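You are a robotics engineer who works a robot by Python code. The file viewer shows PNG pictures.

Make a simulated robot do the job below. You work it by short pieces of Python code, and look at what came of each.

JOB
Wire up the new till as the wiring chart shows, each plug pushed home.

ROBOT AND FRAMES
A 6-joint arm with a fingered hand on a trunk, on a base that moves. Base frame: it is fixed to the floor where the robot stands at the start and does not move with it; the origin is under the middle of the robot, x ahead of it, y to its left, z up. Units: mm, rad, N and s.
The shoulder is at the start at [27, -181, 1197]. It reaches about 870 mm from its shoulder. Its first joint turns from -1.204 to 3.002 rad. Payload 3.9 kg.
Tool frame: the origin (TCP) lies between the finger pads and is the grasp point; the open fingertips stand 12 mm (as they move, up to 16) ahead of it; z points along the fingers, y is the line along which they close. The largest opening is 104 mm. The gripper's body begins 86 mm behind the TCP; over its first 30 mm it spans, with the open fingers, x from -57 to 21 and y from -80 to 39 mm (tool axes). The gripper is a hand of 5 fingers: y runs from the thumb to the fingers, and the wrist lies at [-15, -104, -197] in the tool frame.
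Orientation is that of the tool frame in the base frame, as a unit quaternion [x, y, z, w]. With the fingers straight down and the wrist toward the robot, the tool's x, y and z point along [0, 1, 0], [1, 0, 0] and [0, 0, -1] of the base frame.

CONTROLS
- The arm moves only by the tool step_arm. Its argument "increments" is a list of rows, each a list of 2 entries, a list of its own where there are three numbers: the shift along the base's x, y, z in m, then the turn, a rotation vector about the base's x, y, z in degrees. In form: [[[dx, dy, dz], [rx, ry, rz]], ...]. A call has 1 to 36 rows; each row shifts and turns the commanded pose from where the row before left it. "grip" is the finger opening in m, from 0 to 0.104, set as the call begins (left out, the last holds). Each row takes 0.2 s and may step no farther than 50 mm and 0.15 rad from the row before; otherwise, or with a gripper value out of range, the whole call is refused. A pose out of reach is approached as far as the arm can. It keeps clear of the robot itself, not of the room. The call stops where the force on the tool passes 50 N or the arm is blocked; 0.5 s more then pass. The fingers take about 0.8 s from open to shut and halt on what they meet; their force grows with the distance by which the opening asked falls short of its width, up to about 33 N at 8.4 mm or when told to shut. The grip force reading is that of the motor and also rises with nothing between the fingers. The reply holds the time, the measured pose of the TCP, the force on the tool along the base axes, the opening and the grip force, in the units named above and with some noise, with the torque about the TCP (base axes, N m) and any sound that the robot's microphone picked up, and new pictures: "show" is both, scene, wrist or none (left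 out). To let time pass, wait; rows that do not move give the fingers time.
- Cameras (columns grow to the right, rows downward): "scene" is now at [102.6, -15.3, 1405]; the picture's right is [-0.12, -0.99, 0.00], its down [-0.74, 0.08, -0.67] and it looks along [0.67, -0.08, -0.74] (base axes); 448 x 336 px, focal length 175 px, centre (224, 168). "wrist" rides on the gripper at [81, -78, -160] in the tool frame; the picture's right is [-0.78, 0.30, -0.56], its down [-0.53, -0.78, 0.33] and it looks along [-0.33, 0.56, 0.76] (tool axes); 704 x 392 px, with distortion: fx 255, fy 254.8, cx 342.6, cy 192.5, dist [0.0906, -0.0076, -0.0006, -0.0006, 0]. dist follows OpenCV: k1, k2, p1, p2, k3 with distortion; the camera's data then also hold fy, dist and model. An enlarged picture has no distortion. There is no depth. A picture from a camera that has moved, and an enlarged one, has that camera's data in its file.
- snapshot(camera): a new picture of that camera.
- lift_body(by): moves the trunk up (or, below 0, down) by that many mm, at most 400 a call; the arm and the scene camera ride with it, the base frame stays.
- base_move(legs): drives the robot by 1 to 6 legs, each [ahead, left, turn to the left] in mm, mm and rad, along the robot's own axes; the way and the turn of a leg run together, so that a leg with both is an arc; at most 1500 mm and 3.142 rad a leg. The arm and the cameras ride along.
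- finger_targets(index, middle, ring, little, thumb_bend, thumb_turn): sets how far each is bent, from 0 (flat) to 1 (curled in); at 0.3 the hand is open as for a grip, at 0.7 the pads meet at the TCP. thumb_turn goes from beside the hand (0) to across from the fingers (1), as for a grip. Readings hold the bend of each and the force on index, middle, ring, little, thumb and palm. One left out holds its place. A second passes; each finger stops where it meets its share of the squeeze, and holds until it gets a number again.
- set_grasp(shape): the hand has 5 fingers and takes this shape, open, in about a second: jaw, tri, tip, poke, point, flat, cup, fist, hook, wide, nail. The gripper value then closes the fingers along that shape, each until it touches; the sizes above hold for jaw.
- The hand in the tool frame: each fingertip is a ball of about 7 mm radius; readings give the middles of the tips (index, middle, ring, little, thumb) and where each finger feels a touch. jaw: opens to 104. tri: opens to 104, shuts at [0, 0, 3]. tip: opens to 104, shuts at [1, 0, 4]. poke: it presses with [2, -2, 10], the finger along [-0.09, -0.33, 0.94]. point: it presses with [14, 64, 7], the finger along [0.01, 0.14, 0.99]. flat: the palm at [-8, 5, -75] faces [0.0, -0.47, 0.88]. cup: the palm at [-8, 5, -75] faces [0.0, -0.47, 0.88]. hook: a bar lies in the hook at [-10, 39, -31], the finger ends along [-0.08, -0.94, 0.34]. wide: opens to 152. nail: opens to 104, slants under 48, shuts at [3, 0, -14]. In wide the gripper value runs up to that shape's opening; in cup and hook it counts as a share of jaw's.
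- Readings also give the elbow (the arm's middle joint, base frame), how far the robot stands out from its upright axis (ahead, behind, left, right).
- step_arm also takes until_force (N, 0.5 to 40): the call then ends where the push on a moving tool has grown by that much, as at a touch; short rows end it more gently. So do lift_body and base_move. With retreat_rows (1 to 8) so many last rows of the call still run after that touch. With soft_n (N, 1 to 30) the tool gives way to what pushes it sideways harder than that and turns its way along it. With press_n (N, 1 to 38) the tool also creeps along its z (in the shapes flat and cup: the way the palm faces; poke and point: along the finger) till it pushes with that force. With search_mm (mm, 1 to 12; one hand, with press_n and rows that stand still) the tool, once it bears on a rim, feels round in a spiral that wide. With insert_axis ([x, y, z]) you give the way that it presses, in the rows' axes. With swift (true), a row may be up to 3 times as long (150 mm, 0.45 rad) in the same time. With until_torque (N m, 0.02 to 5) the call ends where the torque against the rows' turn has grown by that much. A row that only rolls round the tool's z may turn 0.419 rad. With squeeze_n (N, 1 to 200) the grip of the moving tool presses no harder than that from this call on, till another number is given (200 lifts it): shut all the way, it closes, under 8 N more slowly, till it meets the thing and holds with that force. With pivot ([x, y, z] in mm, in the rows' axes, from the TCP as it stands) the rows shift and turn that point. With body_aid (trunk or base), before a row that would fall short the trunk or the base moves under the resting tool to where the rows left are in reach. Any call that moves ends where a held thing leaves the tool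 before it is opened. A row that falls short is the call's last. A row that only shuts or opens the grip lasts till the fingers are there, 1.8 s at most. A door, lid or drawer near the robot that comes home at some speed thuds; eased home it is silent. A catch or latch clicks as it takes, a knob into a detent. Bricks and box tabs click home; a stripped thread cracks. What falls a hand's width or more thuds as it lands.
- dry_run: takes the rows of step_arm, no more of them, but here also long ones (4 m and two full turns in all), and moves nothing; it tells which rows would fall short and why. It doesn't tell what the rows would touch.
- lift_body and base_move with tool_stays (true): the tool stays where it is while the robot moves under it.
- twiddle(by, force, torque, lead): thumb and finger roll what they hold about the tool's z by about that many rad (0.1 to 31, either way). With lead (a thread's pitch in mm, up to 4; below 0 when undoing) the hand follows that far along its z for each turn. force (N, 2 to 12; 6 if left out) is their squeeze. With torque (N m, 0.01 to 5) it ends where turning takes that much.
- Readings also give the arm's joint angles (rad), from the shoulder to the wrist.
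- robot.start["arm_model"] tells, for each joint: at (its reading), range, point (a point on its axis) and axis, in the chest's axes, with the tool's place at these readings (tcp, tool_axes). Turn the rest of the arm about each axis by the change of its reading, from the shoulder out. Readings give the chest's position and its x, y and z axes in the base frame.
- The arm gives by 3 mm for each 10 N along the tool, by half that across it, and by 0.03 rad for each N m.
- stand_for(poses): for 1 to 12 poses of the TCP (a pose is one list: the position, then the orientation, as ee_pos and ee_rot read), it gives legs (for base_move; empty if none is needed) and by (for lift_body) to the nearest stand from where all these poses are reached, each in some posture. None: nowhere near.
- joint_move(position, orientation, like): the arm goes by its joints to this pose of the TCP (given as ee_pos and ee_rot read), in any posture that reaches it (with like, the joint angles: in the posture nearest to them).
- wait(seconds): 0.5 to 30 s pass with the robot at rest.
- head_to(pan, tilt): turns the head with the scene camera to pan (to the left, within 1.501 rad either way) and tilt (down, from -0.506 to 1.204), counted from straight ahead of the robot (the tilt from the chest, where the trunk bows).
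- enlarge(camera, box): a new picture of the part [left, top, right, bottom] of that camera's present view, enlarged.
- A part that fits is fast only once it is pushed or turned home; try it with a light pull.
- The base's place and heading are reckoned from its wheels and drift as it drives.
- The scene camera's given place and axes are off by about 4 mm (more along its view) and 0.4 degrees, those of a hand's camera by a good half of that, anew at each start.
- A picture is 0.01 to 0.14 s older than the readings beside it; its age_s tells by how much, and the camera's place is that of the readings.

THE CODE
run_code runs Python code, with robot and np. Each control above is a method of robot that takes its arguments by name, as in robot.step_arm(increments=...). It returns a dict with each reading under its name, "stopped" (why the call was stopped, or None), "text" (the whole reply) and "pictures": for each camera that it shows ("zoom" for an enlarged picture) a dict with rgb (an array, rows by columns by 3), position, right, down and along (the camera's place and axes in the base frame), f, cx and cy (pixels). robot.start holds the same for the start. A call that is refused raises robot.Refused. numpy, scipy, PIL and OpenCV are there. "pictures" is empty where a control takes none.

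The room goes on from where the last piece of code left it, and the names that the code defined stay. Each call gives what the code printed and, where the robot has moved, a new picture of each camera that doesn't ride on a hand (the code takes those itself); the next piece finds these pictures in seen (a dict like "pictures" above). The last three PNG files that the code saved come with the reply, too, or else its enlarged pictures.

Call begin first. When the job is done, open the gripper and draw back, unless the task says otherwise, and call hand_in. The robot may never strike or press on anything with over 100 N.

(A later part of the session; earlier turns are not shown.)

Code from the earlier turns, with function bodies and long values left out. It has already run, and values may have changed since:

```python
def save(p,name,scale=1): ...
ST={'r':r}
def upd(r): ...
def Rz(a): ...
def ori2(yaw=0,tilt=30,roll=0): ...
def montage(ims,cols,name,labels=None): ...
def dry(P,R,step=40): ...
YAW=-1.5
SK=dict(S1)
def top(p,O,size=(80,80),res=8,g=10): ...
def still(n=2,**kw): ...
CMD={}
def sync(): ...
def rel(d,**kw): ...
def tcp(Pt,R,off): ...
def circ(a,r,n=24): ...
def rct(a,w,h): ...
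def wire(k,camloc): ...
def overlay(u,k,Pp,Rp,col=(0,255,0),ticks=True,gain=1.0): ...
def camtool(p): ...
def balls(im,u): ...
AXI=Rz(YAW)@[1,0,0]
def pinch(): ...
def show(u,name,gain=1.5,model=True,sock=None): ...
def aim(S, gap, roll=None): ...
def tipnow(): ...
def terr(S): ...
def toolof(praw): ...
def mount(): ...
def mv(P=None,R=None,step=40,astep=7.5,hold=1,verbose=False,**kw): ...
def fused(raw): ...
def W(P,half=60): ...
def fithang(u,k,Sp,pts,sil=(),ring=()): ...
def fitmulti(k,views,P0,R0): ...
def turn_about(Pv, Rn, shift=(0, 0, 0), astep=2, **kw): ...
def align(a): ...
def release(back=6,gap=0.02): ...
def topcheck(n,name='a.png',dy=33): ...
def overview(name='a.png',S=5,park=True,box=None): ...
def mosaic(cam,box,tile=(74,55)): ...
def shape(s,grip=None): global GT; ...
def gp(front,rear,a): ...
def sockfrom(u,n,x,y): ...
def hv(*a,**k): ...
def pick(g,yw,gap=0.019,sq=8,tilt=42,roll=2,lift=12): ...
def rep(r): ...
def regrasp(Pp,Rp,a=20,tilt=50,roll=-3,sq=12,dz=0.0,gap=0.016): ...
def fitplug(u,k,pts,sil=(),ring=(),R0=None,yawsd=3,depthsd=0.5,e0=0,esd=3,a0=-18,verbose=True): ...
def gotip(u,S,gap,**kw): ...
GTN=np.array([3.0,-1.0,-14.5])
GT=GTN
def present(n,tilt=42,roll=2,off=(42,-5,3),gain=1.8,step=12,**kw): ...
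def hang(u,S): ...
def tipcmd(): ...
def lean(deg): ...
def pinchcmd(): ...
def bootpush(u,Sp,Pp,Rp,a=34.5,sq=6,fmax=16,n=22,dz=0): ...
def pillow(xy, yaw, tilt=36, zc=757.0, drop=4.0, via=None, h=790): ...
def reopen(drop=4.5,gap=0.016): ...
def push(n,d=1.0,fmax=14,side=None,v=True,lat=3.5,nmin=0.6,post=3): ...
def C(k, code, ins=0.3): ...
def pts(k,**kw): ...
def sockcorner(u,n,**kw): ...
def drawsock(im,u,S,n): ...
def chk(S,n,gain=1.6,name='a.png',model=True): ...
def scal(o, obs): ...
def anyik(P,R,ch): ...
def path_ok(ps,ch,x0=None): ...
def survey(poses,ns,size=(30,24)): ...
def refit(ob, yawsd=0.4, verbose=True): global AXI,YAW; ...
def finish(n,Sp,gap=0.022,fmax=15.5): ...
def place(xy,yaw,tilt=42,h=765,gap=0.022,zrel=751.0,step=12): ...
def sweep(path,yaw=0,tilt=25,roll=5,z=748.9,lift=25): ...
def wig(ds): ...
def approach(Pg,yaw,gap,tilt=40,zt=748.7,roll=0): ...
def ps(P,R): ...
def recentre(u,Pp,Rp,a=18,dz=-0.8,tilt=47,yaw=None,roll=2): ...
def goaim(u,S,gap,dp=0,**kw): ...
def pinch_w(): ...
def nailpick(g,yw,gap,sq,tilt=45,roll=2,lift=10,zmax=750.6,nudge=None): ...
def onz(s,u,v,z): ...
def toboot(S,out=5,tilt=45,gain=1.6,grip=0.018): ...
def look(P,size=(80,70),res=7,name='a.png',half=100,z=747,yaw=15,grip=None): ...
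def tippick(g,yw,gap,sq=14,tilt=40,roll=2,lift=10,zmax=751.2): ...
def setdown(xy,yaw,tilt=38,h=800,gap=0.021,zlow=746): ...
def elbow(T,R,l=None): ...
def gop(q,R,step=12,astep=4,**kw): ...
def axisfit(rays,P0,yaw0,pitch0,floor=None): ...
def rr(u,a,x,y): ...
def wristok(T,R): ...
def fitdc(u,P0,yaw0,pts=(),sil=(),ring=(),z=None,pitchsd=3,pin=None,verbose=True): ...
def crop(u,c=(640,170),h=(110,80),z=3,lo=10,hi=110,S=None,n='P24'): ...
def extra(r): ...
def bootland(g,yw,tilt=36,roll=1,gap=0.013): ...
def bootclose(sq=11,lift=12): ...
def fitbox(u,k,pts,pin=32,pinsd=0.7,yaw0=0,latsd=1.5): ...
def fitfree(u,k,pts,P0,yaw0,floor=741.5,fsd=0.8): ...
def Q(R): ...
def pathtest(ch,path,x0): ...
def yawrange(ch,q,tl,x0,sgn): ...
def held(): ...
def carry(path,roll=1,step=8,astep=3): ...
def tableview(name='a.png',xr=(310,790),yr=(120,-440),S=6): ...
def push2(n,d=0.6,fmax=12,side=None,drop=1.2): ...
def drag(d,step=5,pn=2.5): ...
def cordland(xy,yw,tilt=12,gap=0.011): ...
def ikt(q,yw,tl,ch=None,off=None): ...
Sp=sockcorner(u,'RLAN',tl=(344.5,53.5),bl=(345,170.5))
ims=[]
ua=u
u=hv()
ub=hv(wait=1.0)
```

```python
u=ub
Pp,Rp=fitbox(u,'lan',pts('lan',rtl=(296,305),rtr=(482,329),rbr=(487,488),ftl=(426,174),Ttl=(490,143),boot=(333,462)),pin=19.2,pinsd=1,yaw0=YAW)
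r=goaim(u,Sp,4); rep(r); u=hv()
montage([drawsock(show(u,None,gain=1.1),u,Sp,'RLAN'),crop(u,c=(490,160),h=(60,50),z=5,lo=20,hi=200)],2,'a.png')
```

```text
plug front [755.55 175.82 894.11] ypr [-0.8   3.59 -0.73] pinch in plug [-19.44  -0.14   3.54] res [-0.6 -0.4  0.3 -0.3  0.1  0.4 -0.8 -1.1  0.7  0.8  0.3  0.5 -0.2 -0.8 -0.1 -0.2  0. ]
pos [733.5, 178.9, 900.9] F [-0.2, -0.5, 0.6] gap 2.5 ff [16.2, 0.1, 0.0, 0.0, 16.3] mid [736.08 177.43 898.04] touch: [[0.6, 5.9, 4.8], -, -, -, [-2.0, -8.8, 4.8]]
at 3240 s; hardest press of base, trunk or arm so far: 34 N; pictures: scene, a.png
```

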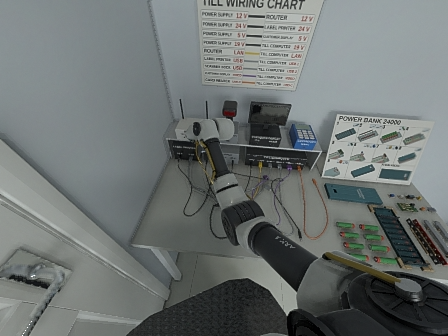

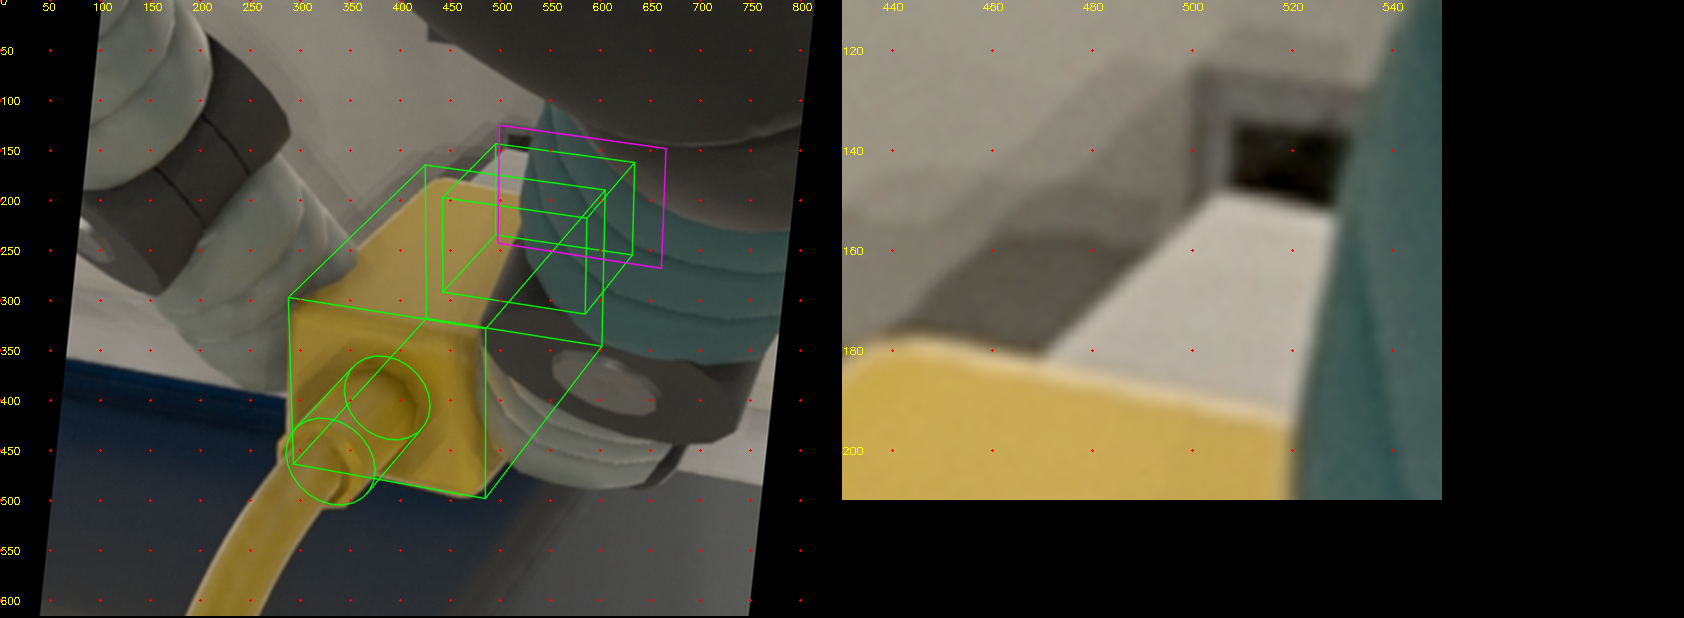

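```python
ims=[]
push(4,d=0.8,fmax=1.0,side=[0,0.05,-0.08]); u=hv(wait=0); ims.append(crop(u,c=(490,160),h=(60,50),z=5,lo=20,hi=200))
push(5,d=0.8,fmax=2.0); u=hv(wait=0); ims.append(crop(u,c=(490,160),h=(60,50),z=5,lo=20,hi=200))
montage(ims,2,'a.png'); rep(ST['r'])
```

```text
1: x734 F(0.1 0.1 -0.1) N16/16 | 2: x734 F(0.1 0.0 -0.4) N16/16 | 3: x736 F(-0.2 -0.1 -0.5) N16/16 | 4: x736 F(-0.1 0.2 -0.2) N16/16
1: x737 F(-0.1 -0.3 -0.2) N16/16 | 2: x738 F(-0.4 0.3 -0.0) N16/16 | 3: x739 F(-0.4 -0.2 -0.4) N16/16 | 4: x739 F(-1.6 0.1 -0.2) N16/16 | 5: x740 F(-2.5 0.2 -0.5) N16/16
pos [739.5, 178.6, 900.3] F [-2.47, 0.19, -0.53] gap 2.5 ff [16.4, 0.1, 0.0, 0.1, 16.4] mid [742.16 177.1  896.19] touch: [[1.1, 6.1, 4.8], -, -, -, [-1.7, -9.5, 3.8]]
at 3249 s; hardest press of base, trunk or arm so far: 34 N; pictures: scene, a.png
```

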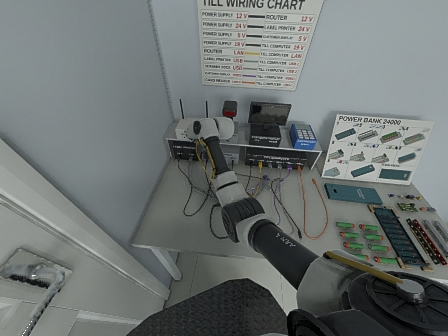

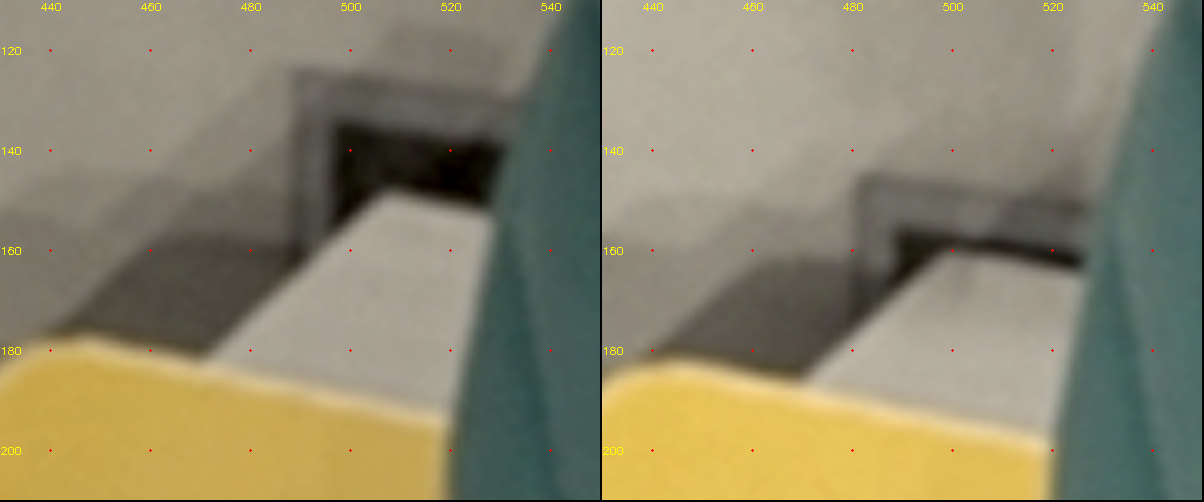

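```python
sn=push(8,d=1.0,fmax=8); u0=hv(wait=0)
if not sn: sn=push(12,d=1.0,fmax=14.5)
u1=hv(wait=0); rep(ST['r']); print(sn)
montage([overlay(x,None,0,0,gain=1.1) for x in (u0,u1)],2,'a.png')
```

```text
1: x740 F(-3.6 0.6 -0.1) N17/16 | 2: x741 F(-5.5 0.9 0.2) N19/18 | 3: x741 F(-6.2 0.6 0.3) N18/18 | 4: x742 F(-7.9 -0.1 0.6) N18/18 | 5: x742 F(-6.5 -0.1 0.7) N18/18 | 6: x744 F(-7.7 0.2 1.3) N17/18 | 7: x745 F(-7.0 -1.2 0.7) N15/17 | 8: x745 F(-7.0 -1.7 0.9) N15/16
1: x747 F(-8.7 -2.0 0.9) N15/17 | 2: x747 F(-9.6 -0.9 1.8) N16/18 | 3: x747 F(-10.8 -1.9 1.7) N16/18 | 4: x748 F(-12.2 -1.7 1.8) N16/18 | 5: x749 F(-13.3 -1.3 2.4) N16/18 | 6: x750 F(-14.2 -0.6 2.4) N16/18 | 7: x750 F(-15.6 -1.4 2.0) N17/19
pos [749.7, 179.0, 899.7] F [-15.61, -1.39, 2.04] gap 3.7 ff [16.7, 0.0, 0.0, 0.0, 19.3] mid [750.58 177.53 894.49] touch: [[2.9, 5.0, 3.7], -, -, -, [1.5, -10.2, 4.0]] 
False
at 3263 s; hardest press of base, trunk or arm so far: 34 N; pictures: scene, a.png
```

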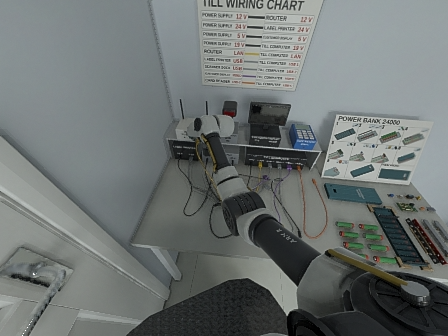

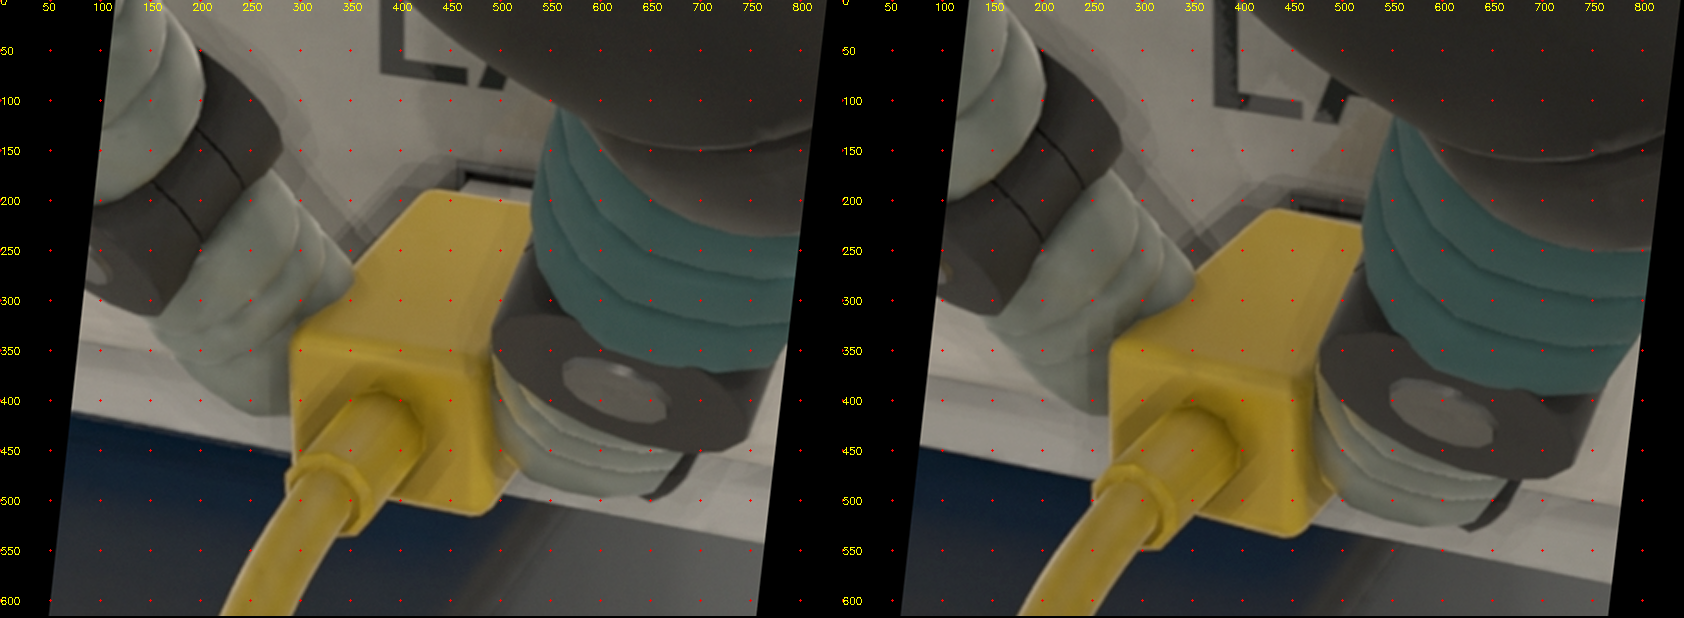

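```python
r=rel([0,-0.7,1.5],step=0.7); r=still(3); rep(r)
sn=any('heard' in e for e in extra(r))
sn=push(4,d=0.8,fmax=19,side=[0,-0.05,0.15]) or sn
u1=hv(wait=0); rep(ST['r']); print(sn)
save(dict(rgb=overlay(u1,None,0,0,gain=1.1)),'a.png')
```

```text
pos [752.8, 177.6, 899.7] F [-11.97, 0.43, 0.1] gap 3.3 ff [16.5, 0.1, 0.0, 0.0, 16.8] mid [753.94 175.8  895.62] touch: [[2.7, 4.6, 4.7], -, -, -, [-1.2, -9.0, 3.6]] ['heard: snap']
1: x753 F(-9.0 -0.1 -0.5) N16/17 | 2: x753 F(-11.5 -0.2 0.5) N16/18 | 3: x753 F(-12.0 -0.1 0.5) N17/17 | 4: x753 F(-13.9 0.5 0.3) N17/17
pos [753.1, 178.9, 900.6] F [-13.94, 0.54, 0.26] gap 3.5 ff [17.1, 0.1, 0.0, 0.1, 17.3] mid [754.37 177.64 895.58] touch: [[2.6, 5.0, 4.8], -, -, -, [-0.2, -9.2, 3.5]] 
True
at 3268 s; hardest press of base, trunk or arm so far: 34 N; pictures: scene, a.png
```

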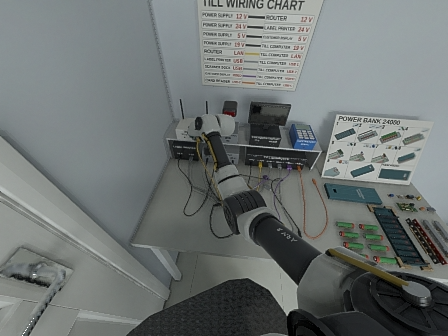

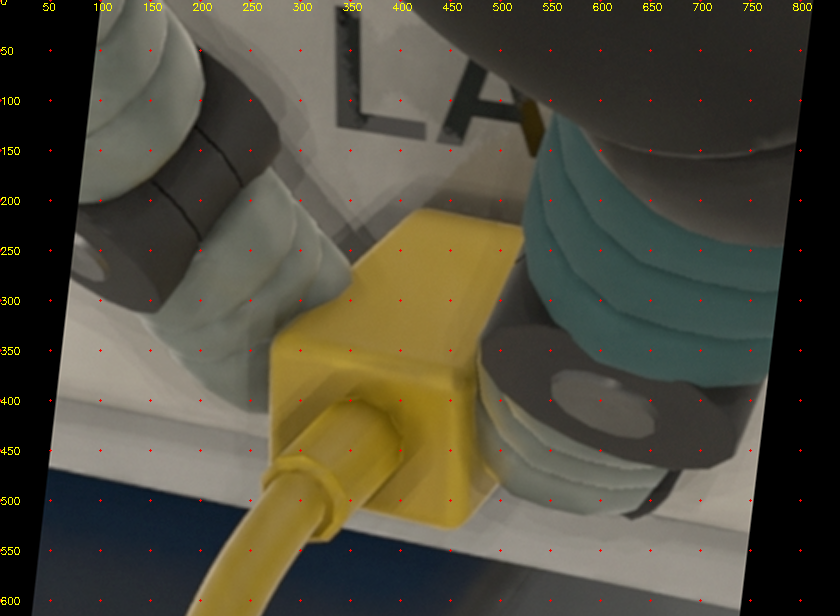

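```python
SK['RLAN']=np.array(Sp)
rel(-AXI*6.5,step=2); rep(ST['r']); r=still(5,grip=0.026); r=rel([-5,0,7],step=3,until_force=3); r=rel([-20,0,25],step=10); rep(r)
def upcheck(n,name='a.png',dy=28,k=None,gain=1.3):
    Sx=SK[n]; R_=ori2(8,28); T=np.array([Sx[0]-62,Sx[1]+dy,Sx[2]+45]); t=dry(T,R_)
    if 'short' in t: print(t); return
    mv(T,R_,step=15,astep=5); u=hv(None,at=Sx-AXI*17,size=(60,50),res=10)
    im=overlay(u,k,Sx,Rz(YAW),gain=gain,ticks=False)
    if name: save(dict(rgb=im),name)
    return im
im=upcheck('RLAN',k='lan')
```

```text
pos [751.6, 177.5, 899.8] F [-3.5, 0.7, -2.2] gap 3.2 ff [16.5, 0.1, 0.0, 0.0, 15.5] mid [752.98 175.69 895.85] touch: [[2.1, 5.5, 5.2], -, -, -, [-1.7, -8.8, 3.6]] 
pos [727.5, 177.5, 932.2] F [0.0, 0.1, 0.4] gap 25.0 ff [0.1, 0.0, 0.1, 0.0, 0.0] mid [730.26 176.13 928.74]
at 3276 s; hardest press of base, trunk or arm so far: 34 N; pictures: scene, a.png
```

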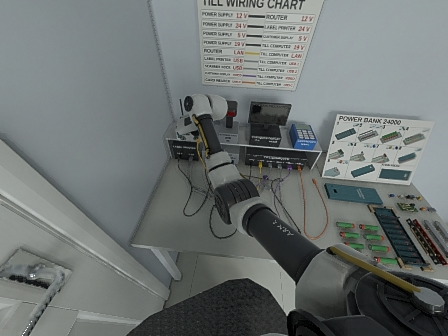

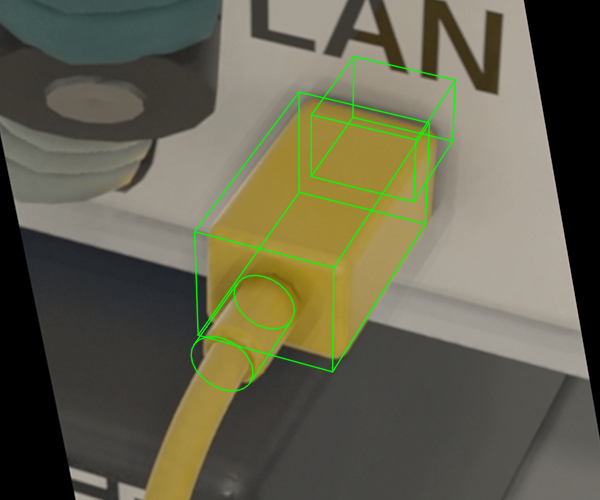

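```python
def park():
    P=CMD['P']; z=max(P[2],900)
    mv([min(P[0],660),P[1],z],step=20)
    mv([650,P[1]*0.5-130,z+10],ori2(15,28),step=30); mv([670,-290,z],ori2(20,30),step=30)
park(); o=overview('a.png',S=6,park=False)
```

```text
at 3282 s; hardest press of base, trunk or arm so far: 34 N; pictures: scene, a.png
```

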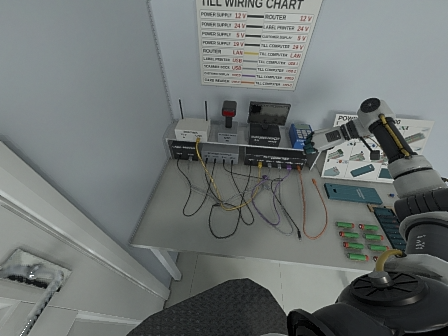

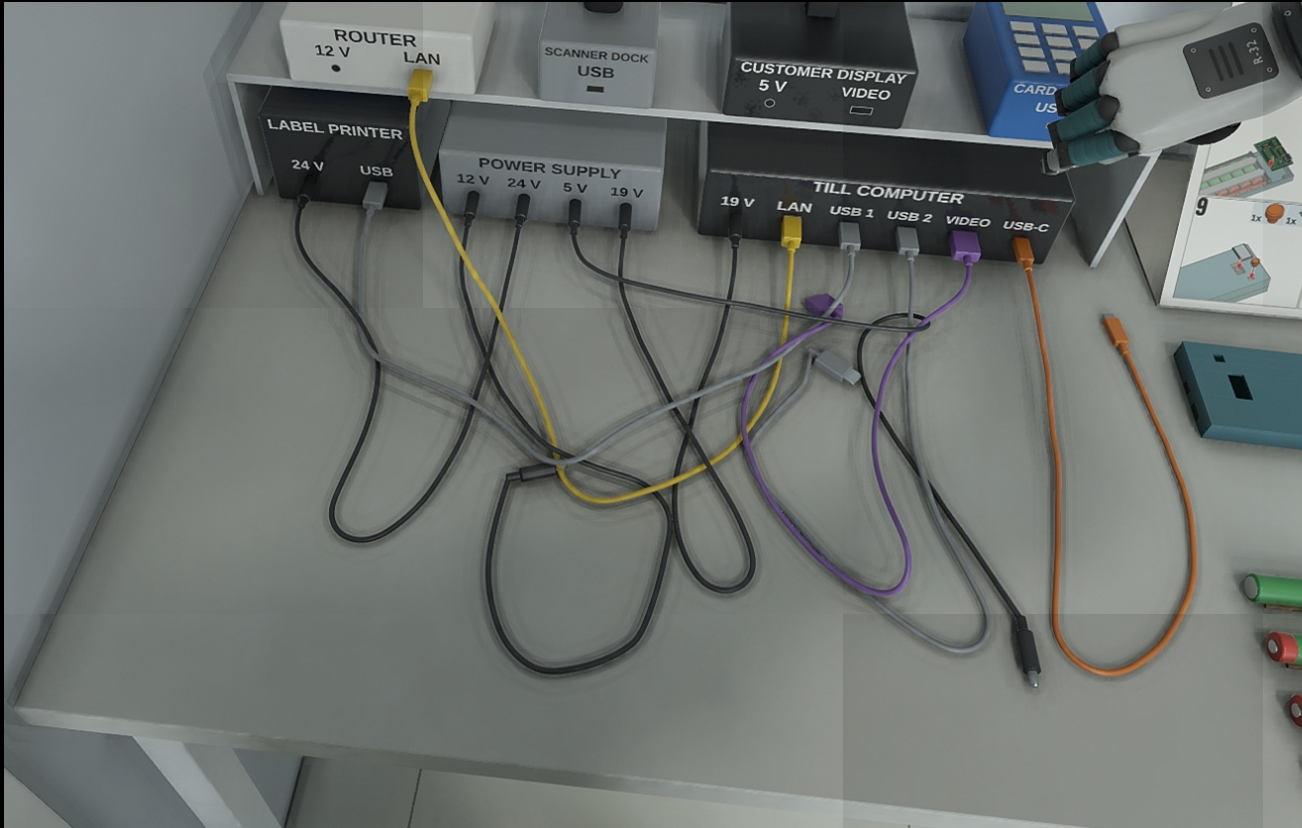

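```python
mv([600,-130,910],ori2(15,25),step=30); mv([530,90,880],ori2(25,15),step=30)
p=look([470,70],size=(140,140),res=6,name='a.png',half=170,z=746,grip=0.05,yaw=25)
for q in ([480,70,749],[440,60,749],[420,90,749],[450,110,749],[540,260,749],[620,40,749]):
    print(q,[(yw,'ok' if 'short' not in dry(tcp(q,ori2(yw,34,1),GTN),ori2(yw,34,1)) else 'NO') for yw in (0,15,30,45,60)])
```

```text
[480, 70, 749] [(0, 'NO'), (15, 'ok'), (30, 'ok'), (45, 'ok'), (60, 'ok')]
[440, 60, 749] [(0, 'NO'), (15, 'NO'), (30, 'ok'), (45, 'ok'), (60, 'ok')]
[420, 90, 749] [(0, 'NO'), (15, 'NO'), (30, 'NO'), (45, 'ok'), (60, 'ok')]
[450, 110, 749] [(0, 'NO'), (15, 'NO'), (30, 'NO'), (45, 'ok'), (60, 'ok')]
[540, 260, 749] [(0, 'NO'), (15, 'NO'), (30, 'NO'), (45, 'ok'), (60, 'ok')]
[620, 40, 749] [(0, 'ok'), (15, 'ok'), (30, 'ok'), (45, 'ok'), (60, 'ok')]
at 3287 s; hardest press of base, trunk or arm so far: 34 N; pictures: scene, a.png
```

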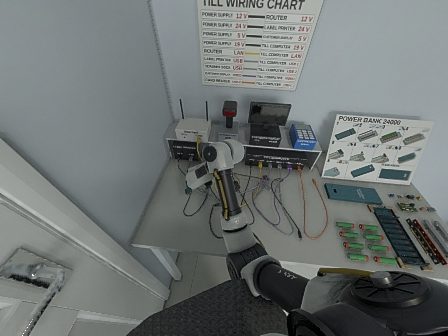

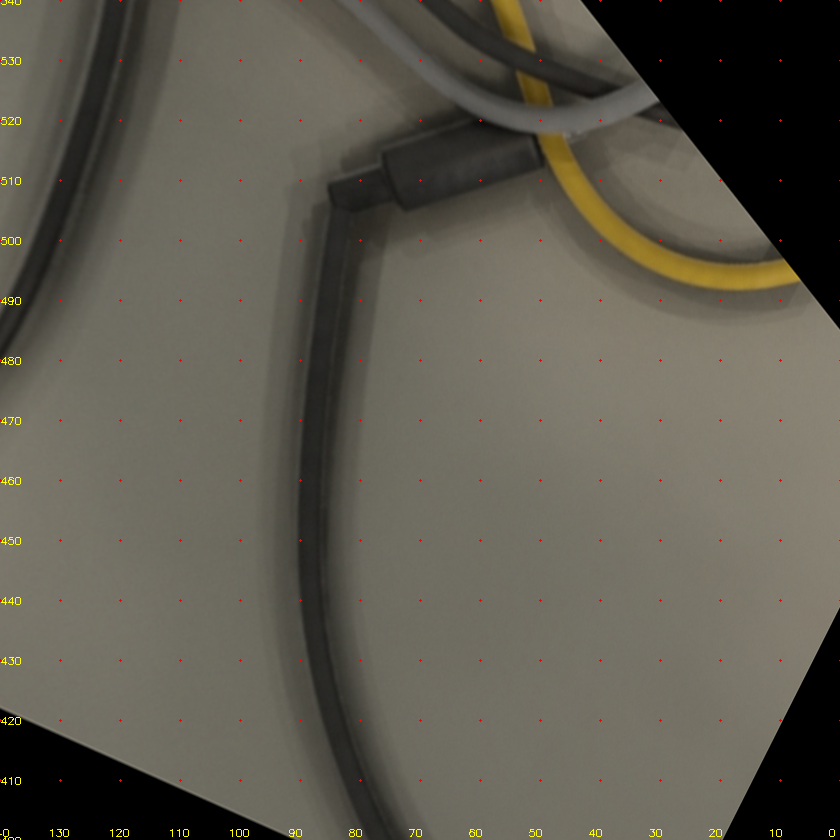

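```python
u0,u1=cordland((490,85),22,tilt=6,gap=0.013)
drag([-25,12]); drag([-25,-5]); drag([-22,-30])
r=still(4,grip=0.012); rel([4,0,20],step=5)
R=ori2(30,10,0); mv(tcp([470,68,810],R,GT),R,step=20)
p=look([460,70],size=(140,140),res=6,name='a.png',half=170,z=746,grip=0.05,yaw=28)
```

```text
landed [0.12 1.15 0.99] tips [484.83  99.33 750.  ] [494.93  72.78 752.03]
pos [489.8, 86.4, 753.5] F [-0.12, -0.09, 2.22] gap 0.0 ff [0.0, 0.0, 0.0, 0.0, 0.0] mid [489.78  85.26 749.94]  
pos [464.4, 98.1, 753.9] F [1.0, 0.6, 2.5] gap 0.0 ff [0.0, 0.0, 0.0, 0.0, 0.0] mid [465.59  97.28 749.66]  
None
pos [438.7, 93.4, 753.8] F [0.5, 0.6, 2.0] gap 0.0 ff [0.1, 0.0, 0.1, 0.0, 0.1] mid [439.73  92.58 750.  ]  
None
pos [417.2, 62.9, 753.7] F [0.5, 1.1, 1.7] gap 0.0 ff [0.0, 0.1, 0.1, 0.0, 0.0] mid [417.8   63.57 750.27]  
None
at 3308 s; hardest press of base, trunk or arm so far: 34 N; pictures: scene, a.png
```

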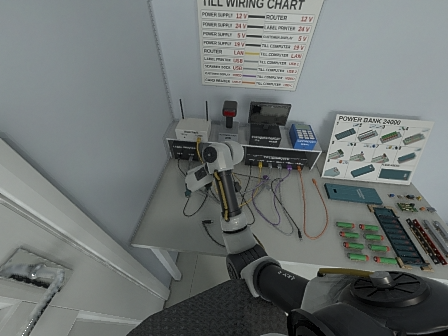

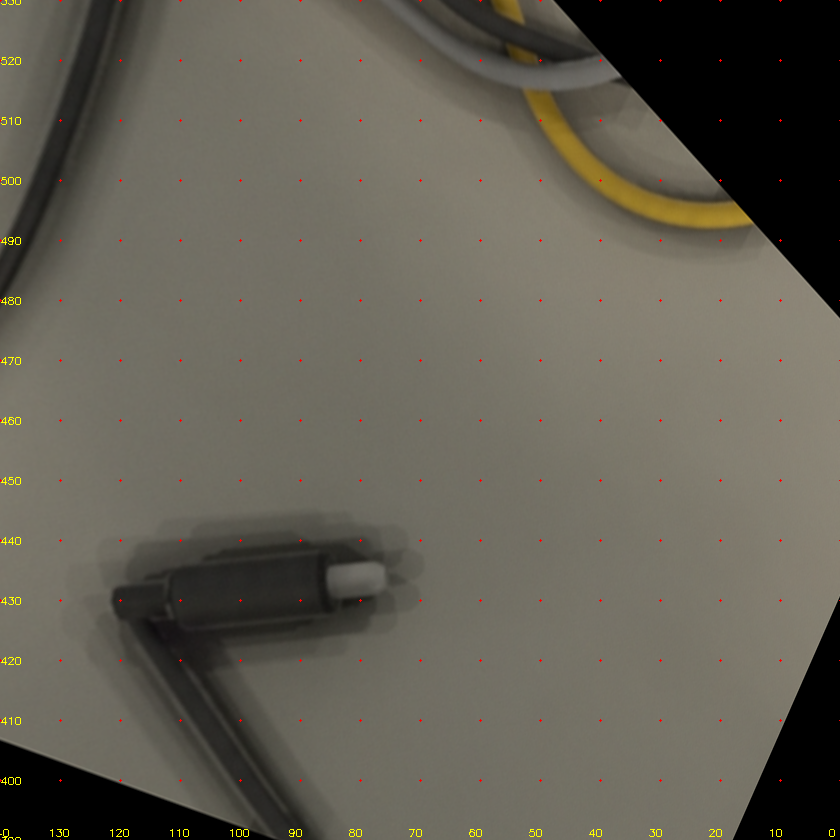

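```python
mv([560,0,900],ori2(10,10),step=30)
r=upd(robot.base_move(legs=[[-170,0,0]])); sync(); print(r['stopped'],r['robot x, y, heading'],r['ee_pos'])
shape('nail',0.02)
for q in ([432,100,749],):
    for yw in (-90,-75,-60,-30,0,20,40):
        print(q,yw,[(tl,'ok' if 'short' not in dry(tcp(q,ori2(yw,tl,0),GT),ori2(yw,tl,0)) else 'NO',ikt(q,yw,tl)) for tl in (0,15)])
```

```text
None [-147.9, -56.2, 0.431] [410.0, -73.6, 899.8]
[432, 100, 749] -90 [(0, 'NO', 'e0 m0.04 j3=1.19 el[43, -39, 920]'), (15, 'NO', 'e0 m0.01 j3=0.98 el[59, -21, 938]')]
[432, 100, 749] -75 [(0, 'NO', 'e0 m0.08 j3=1.28 el[45, -51, 913]'), (15, 'NO', 'e0 m0.02 j3=1.12 el[45, -31, 926]')]
[432, 100, 749] -60 [(0, 'NO', 'e0 m0.13 j3=1.34 el[55, -65, 909]'), (15, 'NO', 'e0 m0.04 j3=1.24 el[40, -42, 917]')]
[432, 100, 749] -30 [(0, 'ok', 'e0 m0.26 j3=1.32 el[96, -91, 914]'), (15, 'NO', 'e0 m0.15 j3=1.37 el[57, -70, 908]')]
[432, 100, 749] 0 [(0, 'ok', 'e0 m0.35 j3=1.08 el[150, -98, 946]'), (15, 'ok', 'e0 m0.28 j3=1.32 el[103, -98, 916]')]
[432, 100, 749] 20 [(0, 'ok', 'e0 m0.36 j3=0.75 el[191, -85, 992]'), (15, 'ok', 'e0 m0.35 j3=1.16 el[140, -103, 937]')]
[432, 100, 749] 40 [(0, 'NO', 'e18 m0.00 j3=0.03 el[215, -70, 1036]'), (15, 'ok', 'e0 m0.37 j3=0.87 el[180, -93, 976]')]
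at 3315 s; hardest press of base, trunk or arm so far: 34 N; pictures: scene
```

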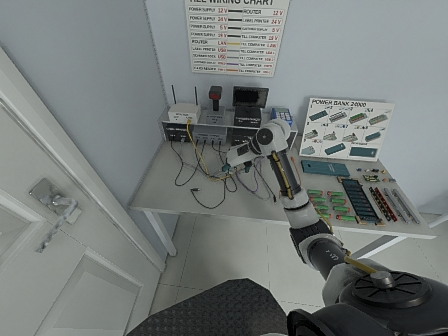

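```python
q=[432,100,749]
for yw in (-88,-75,-62):
    for tl in (-10,-20,-30):
        R=ori2(yw,tl,0); print(yw,tl,dry(tcp(q,R,GT),R)[:110],ikt(q,yw,tl))
```

```text
-88 -10 would fall short: row 11, 12, 13, 14 (row 11: the arm would meet the robot's body; short by 17.0 mm and 0.122  e0 m0.08 j3=1.31 el[37, -56, 908]
-88 -20 would fall short: row 12, 13, 14 (row 12: the arm would meet the robot's body; short by 11.0 mm and 0.087 rad; e0 m0.13 j3=1.39 el[34, -75, 898]
-88 -30 would fall short: row 13, 14 (row 13: the arm would meet the robot's body; short by 3.0 mm and 0.017 rad; the  e0 m0.19 j3=1.45 el[31, -96, 889]
-75 -10 would fall short: row 10, 11, 12 (row 10: the arm would meet the robot's body; short by 4.0 mm and 0.017 rad;  e0 m0.13 j3=1.36 el[48, -69, 905]
-75 -20 would fall short: row 12 (row 12: the arm would meet the robot's body; short by 6.0 mm and 0.035 rad; the last e0 m0.20 j3=1.41 el[52, -91, 897]
-75 -30 every row is in reach e0 m0.27 j3=1.44 el[57, -114, 890]
-62 -10 would fall short: row 10 (row 10: the arm would meet the robot's body; short by 3.0 mm and 0.017 rad; the last e0 m0.19 j3=1.37 el[64, -83, 904]
-62 -20 every row is in reach e0 m0.27 j3=1.39 el[76, -105, 900]
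-62 -30 every row is in reach e0 m0.35 j3=1.38 el[87, -128, 898]
at 3315 s; hardest press of base, trunk or arm so far: 34 N; pictures: scene
```

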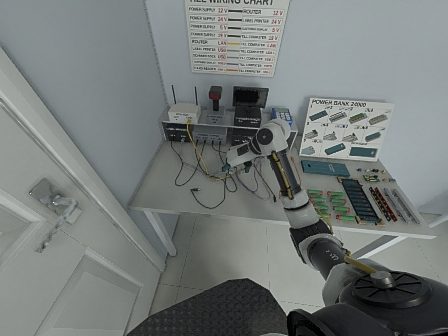

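```python
print([l for l in r['text'].split('\n') if 'stand' in l])
r=upd(robot.base_move(legs=[[-50,0,0.17]],until_force=10)); sync(); print(r['stopped'],r['robot x, y, heading'],r['ee_pos'])
for yw in (-88,-75,-60,-30,0,20):
    print(yw,[(tl,'ok' if 'short' not in dry(tcp(q,ori2(yw,tl,0),GT),ori2(yw,tl,0)) else 'NO',ikt(q,yw,tl)) for tl in (0,12)])
```

```text
['stands out: [549.0, 309.0, 284.0, 399.0]']
None [-191.7, -83.6, 0.596] [358.3, -6.2, 899.6]
-88 [(0, 'ok', 'e0 m0.24 j3=1.11 el[56, -68, 921]'), (12, 'ok', 'e0 m0.20 j3=0.94 el[65, -47, 938]')]
-75 [(0, 'ok', 'e0 m0.28 j3=1.19 el[57, -82, 914]'), (12, 'ok', 'e0 m0.22 j3=1.06 el[57, -60, 925]')]
-60 [(0, 'ok', 'e0 m0.33 j3=1.25 el[67, -97, 912]'), (12, 'ok', 'e0 m0.26 j3=1.17 el[55, -76, 916]')]
-30 [(0, 'ok', 'e0 m0.45 j3=1.22 el[105, -119, 924]'), (12, 'ok', 'e0 m0.37 j3=1.28 el[76, -106, 913]')]
0 [(0, 'ok', 'e0 m0.52 j3=0.93 el[156, -113, 967]'), (12, 'ok', 'e0 m0.49 j3=1.17 el[120, -123, 933]')]
20 [(0, 'NO', 'e2 m0.29 j3=0.32 el[206, -80, 1057]'), (12, 'ok', 'e0 m0.53 j3=0.95 el[156, -115, 966]')]
at 3317 s; hardest press of base, trunk or arm so far: 34 N; pictures: scene
```

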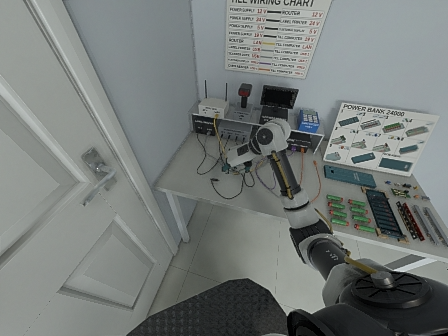

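```python
R=ori2(-84,8,0); mv([400,60,860],ori2(-30,8,0),step=30); r=mv(tcp([432,100,800],R,GT),R,step=20,grip=0.03); rep(r)
upd(robot.wait(seconds=0.5)); p=W([432,100,747],110); save(dict(rgb=top(p,[432,100,747],(90,80),9)),'a.png')
```

```text
pos [433.1, 95.1, 785.9] F [-0.3, -0.2, 0.5] gap 30.2 ff [0.0, 0.0, 0.1, 0.0, 0.0] mid [431.94  99.06 799.42]
at 3322 s; hardest press of base, trunk or arm so far: 34 N; pictures: scene, a.png
```

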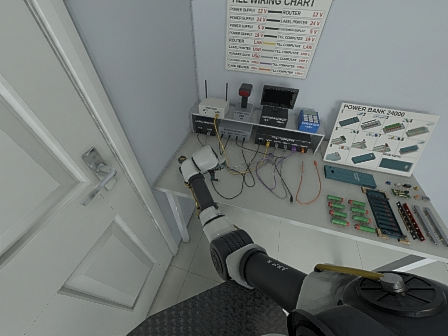

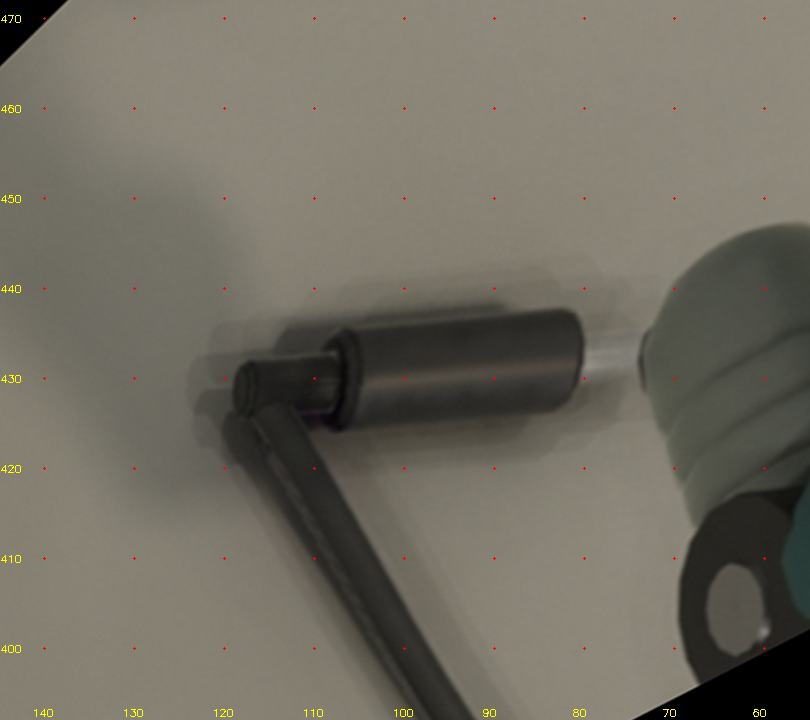

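```python
ok=nailpick([431.2,94.0],-85,0.020,8,tilt=8,roll=0,lift=15); print(ok)
```

```text
landed [-1.23  0.98 -1.16] tips [448.52  96.68 748.1 ] [413.58  92.06 748.36]
pos [431.7, 90.2, 733.4] F [-0.37, -1.02, 2.92] gap 19.9 ff [3.6, 0.0, 0.0, 0.1, 0.0] mid [431.16  94.52 746.96] touch: [[5.7, 12.8, -6.2], -, -, -, -] 
pos [430.8, 90.5, 734.3] F [-0.56, 0.68, 3.12] gap 6.9 ff [9.4, 0.1, 0.1, 0.0, 7.2] mid [427.85  95.8  748.39] touch: [[2.9, 5.2, -10.9], -, -, -, [2.7, -6.3, -13.9]] 
pos [432.2, 90.4, 747.1] F [0.4, 0.0, -0.7] gap 6.9 ff [5.7, 0.0, 0.0, 0.1, 5.8] mid [429.67  95.84 761.38] touch: [[2.5, 2.3, -11.9], -, -, -, [2.3, -7.2, -14.4]] 
True
at 3333 s; hardest press of base, trunk or arm so far: 34 N; pictures: scene, a.png
```

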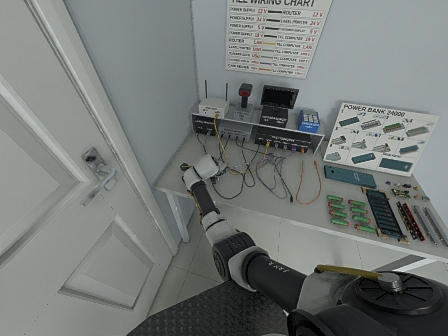

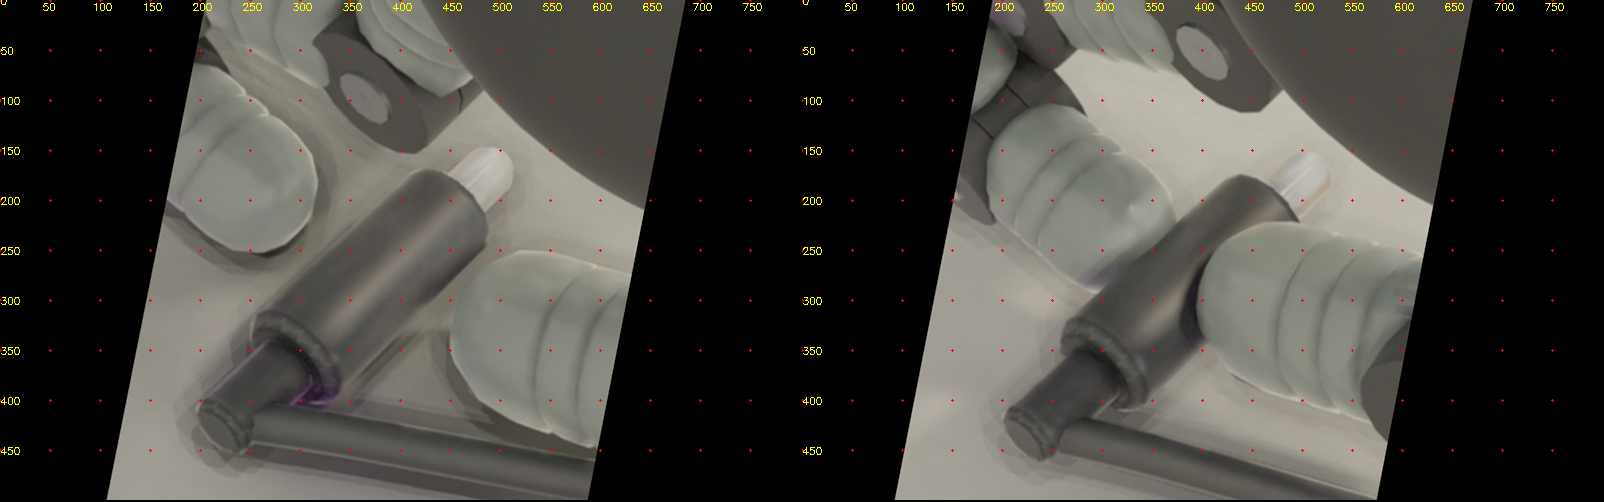

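```python
ok=carry([([436,100,785],-60,8),([442,100,785],-25,9),([446,95,785],5,12)],roll=0,step=8,astep=4)
u=hv('a.png',size=(90,70),res=9)
```

```text
[436, 100, 785] -60 gap 5.9 5.7 5.6 [0.1, 0.3, -0.3] 
[442, 100, 785] -25 gap 5.7 5.7 5.5 [-0.1, 1.0, 0.2] 
[446, 95, 785] 5 gap 5.6 6.7 6.7 [0.7, 0.0, -0.1]
at 3339 s; hardest press of base, trunk or arm so far: 34 N; pictures: scene, a.png
```

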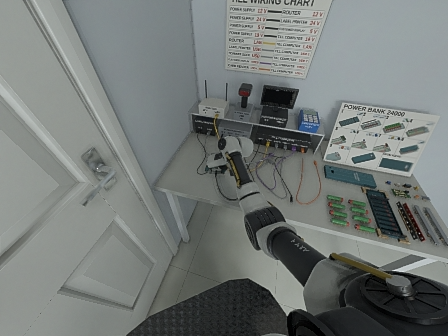

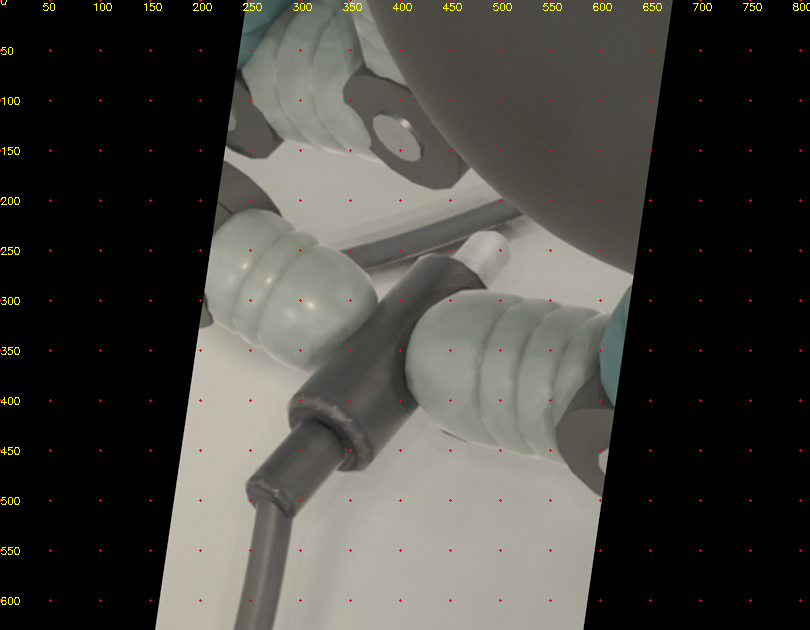

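```python
R=ori2(18,10,0); print(dry(tcp([452,88,752],R,GT),R)[:80])
r=mv(tcp([452,88,775],R,GT),R,step=6,astep=3); rep(r)
r=mv(tcp([452,88,747],R,GT),R,step=2,until_force=2.0); rep(r)
r=still(6,grip=0.020); rel([0,0,25],step=6)
R=ori2(18,34,1); r=mv(tcp([436,83,790],R,GT),R,step=10,grip=0.03); upd(robot.wait(seconds=0.5))
p=W([450,88,747],110); save(dict(rgb=top(p,[450,88,747],(90,90),9)),'a.png')
```

```text
every row is in reach
pos [457.9, 90.0, 763.5] F [0.2, -0.5, 0.2] gap 5.6 ff [6.7, 0.0, 0.0, 0.0, 6.8] mid [452.03  85.61 777.67] touch: [[4.8, 2.7, -12.3], -, -, -, [3.1, -6.8, -14.4]] 
pos [459.3, 90.2, 734.1] F [0.6, 0.2, 0.4] gap 4.8 ff [7.6, 0.0, 0.1, 0.0, 7.8] mid [453.81  85.65 747.96] touch: [[4.1, 2.2, -11.0], -, -, -, [3.4, -7.2, -13.0]] ["stopped in row 15: the force on the tool changed by as much as was asked; the commanded pose now lies on the row's line, as far along as the tool got"]
at 3350 s; hardest press of base, trunk or arm so far: 34 N; pictures: scene, a.png
```

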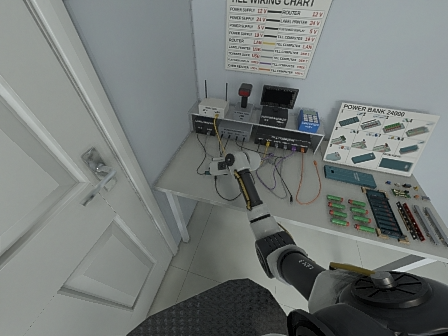

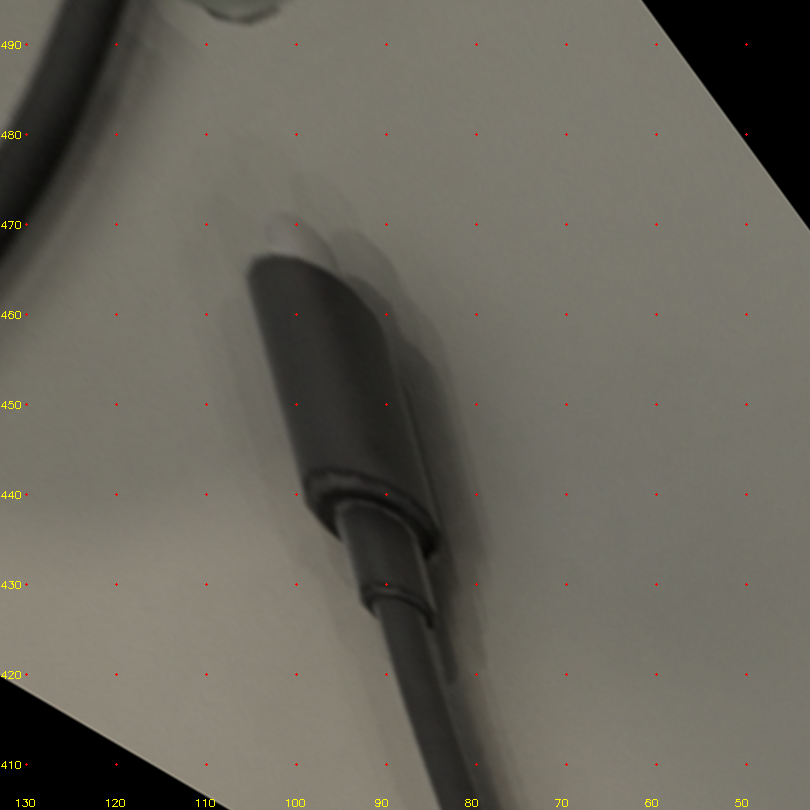

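```python
u=bootland([432.6,90.4],14,tilt=34,roll=1)
```

```text
landed [ 1.5   0.59 -1.98] tips [430.65 105.48 746.83] [436.62  78.61 748.5 ]
pos [444.1, 95.0, 736.7] F [-0.11, -0.61, 2.32] gap 13.7 ff [1.6, 0.1, 0.0, 0.0, 1.6] mid [434.03  92.19 747.14] touch: [[7.3, 9.4, -7.4], -, -, -, [8.7, -9.1, -7.9]]
at 3357 s; hardest press of base, trunk or arm so far: 34 N; pictures: scene, a.png
```

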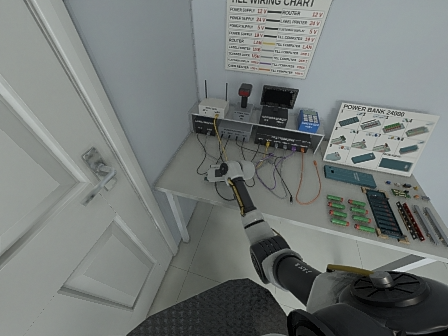

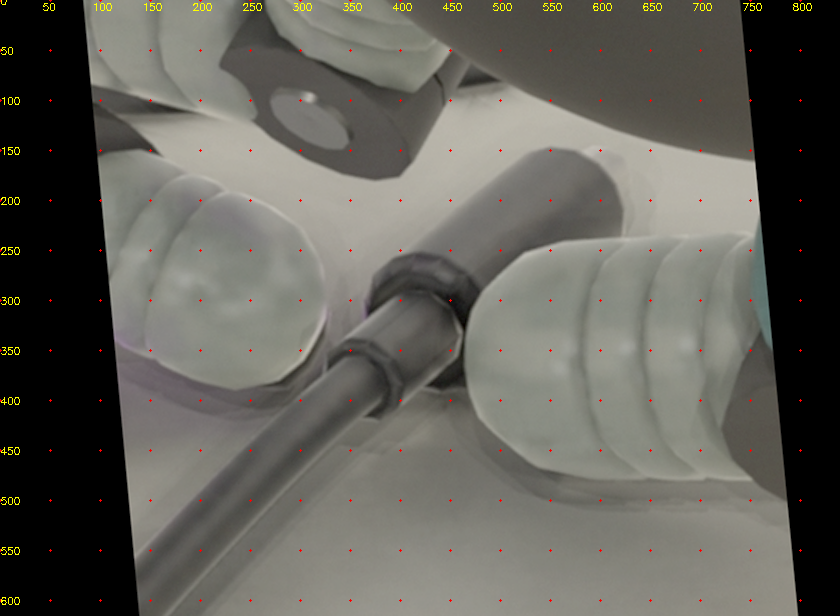

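```python
G=pinch_w()
Pp,Rp=fitdc(u,np.array([461,98,745.]),14,pts=[(-36,365,378,.4),(-26,428,318,.4),(0,562,208,.5)],z=G[2]-2.3,pitchsd=1)
show(u,'a.png')
```

```text
front [465.2 102.2 744.8  16.4  -0.5] pinch in plug [-33.2  -0.4   3.3] res [ 0.1 -0.4 -0.3  0.9  0.2 -0.8 -0.  -0.5]
at 3357 s; hardest press of base, trunk or arm so far: 34 N; pictures: a.png
```

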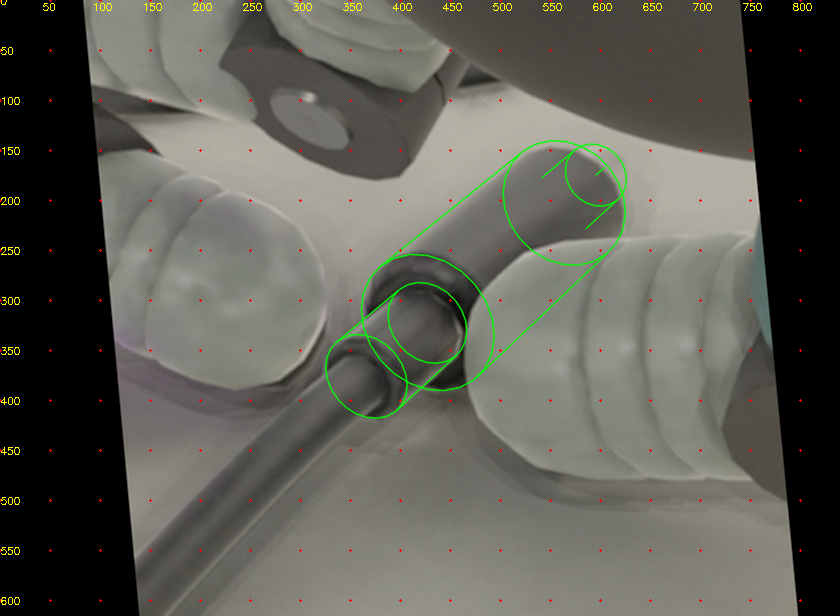

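```python
rel([0,0,1.5],step=1); rel(Rp[:,0]*np.array([1,1,0])*3.6,step=2)
r=still(5,press_n=3,insert_axis=[0,0,-1]); rep(r); sync(); u=hv(); show(u,'a.png',model=False)
```

```text
pos [445.1, 96.3, 737.4] F [-0.54, -0.14, 2.74] gap 13.6 ff [1.3, 0.1, 0.0, 0.0, 1.0] mid [435.18  92.95 747.86] touch: [[7.3, 8.5, -6.8], -, -, -, [7.9, -9.7, -8.1]]
at 3361 s; hardest press of base, trunk or arm so far: 34 N; pictures: scene, a.png
```

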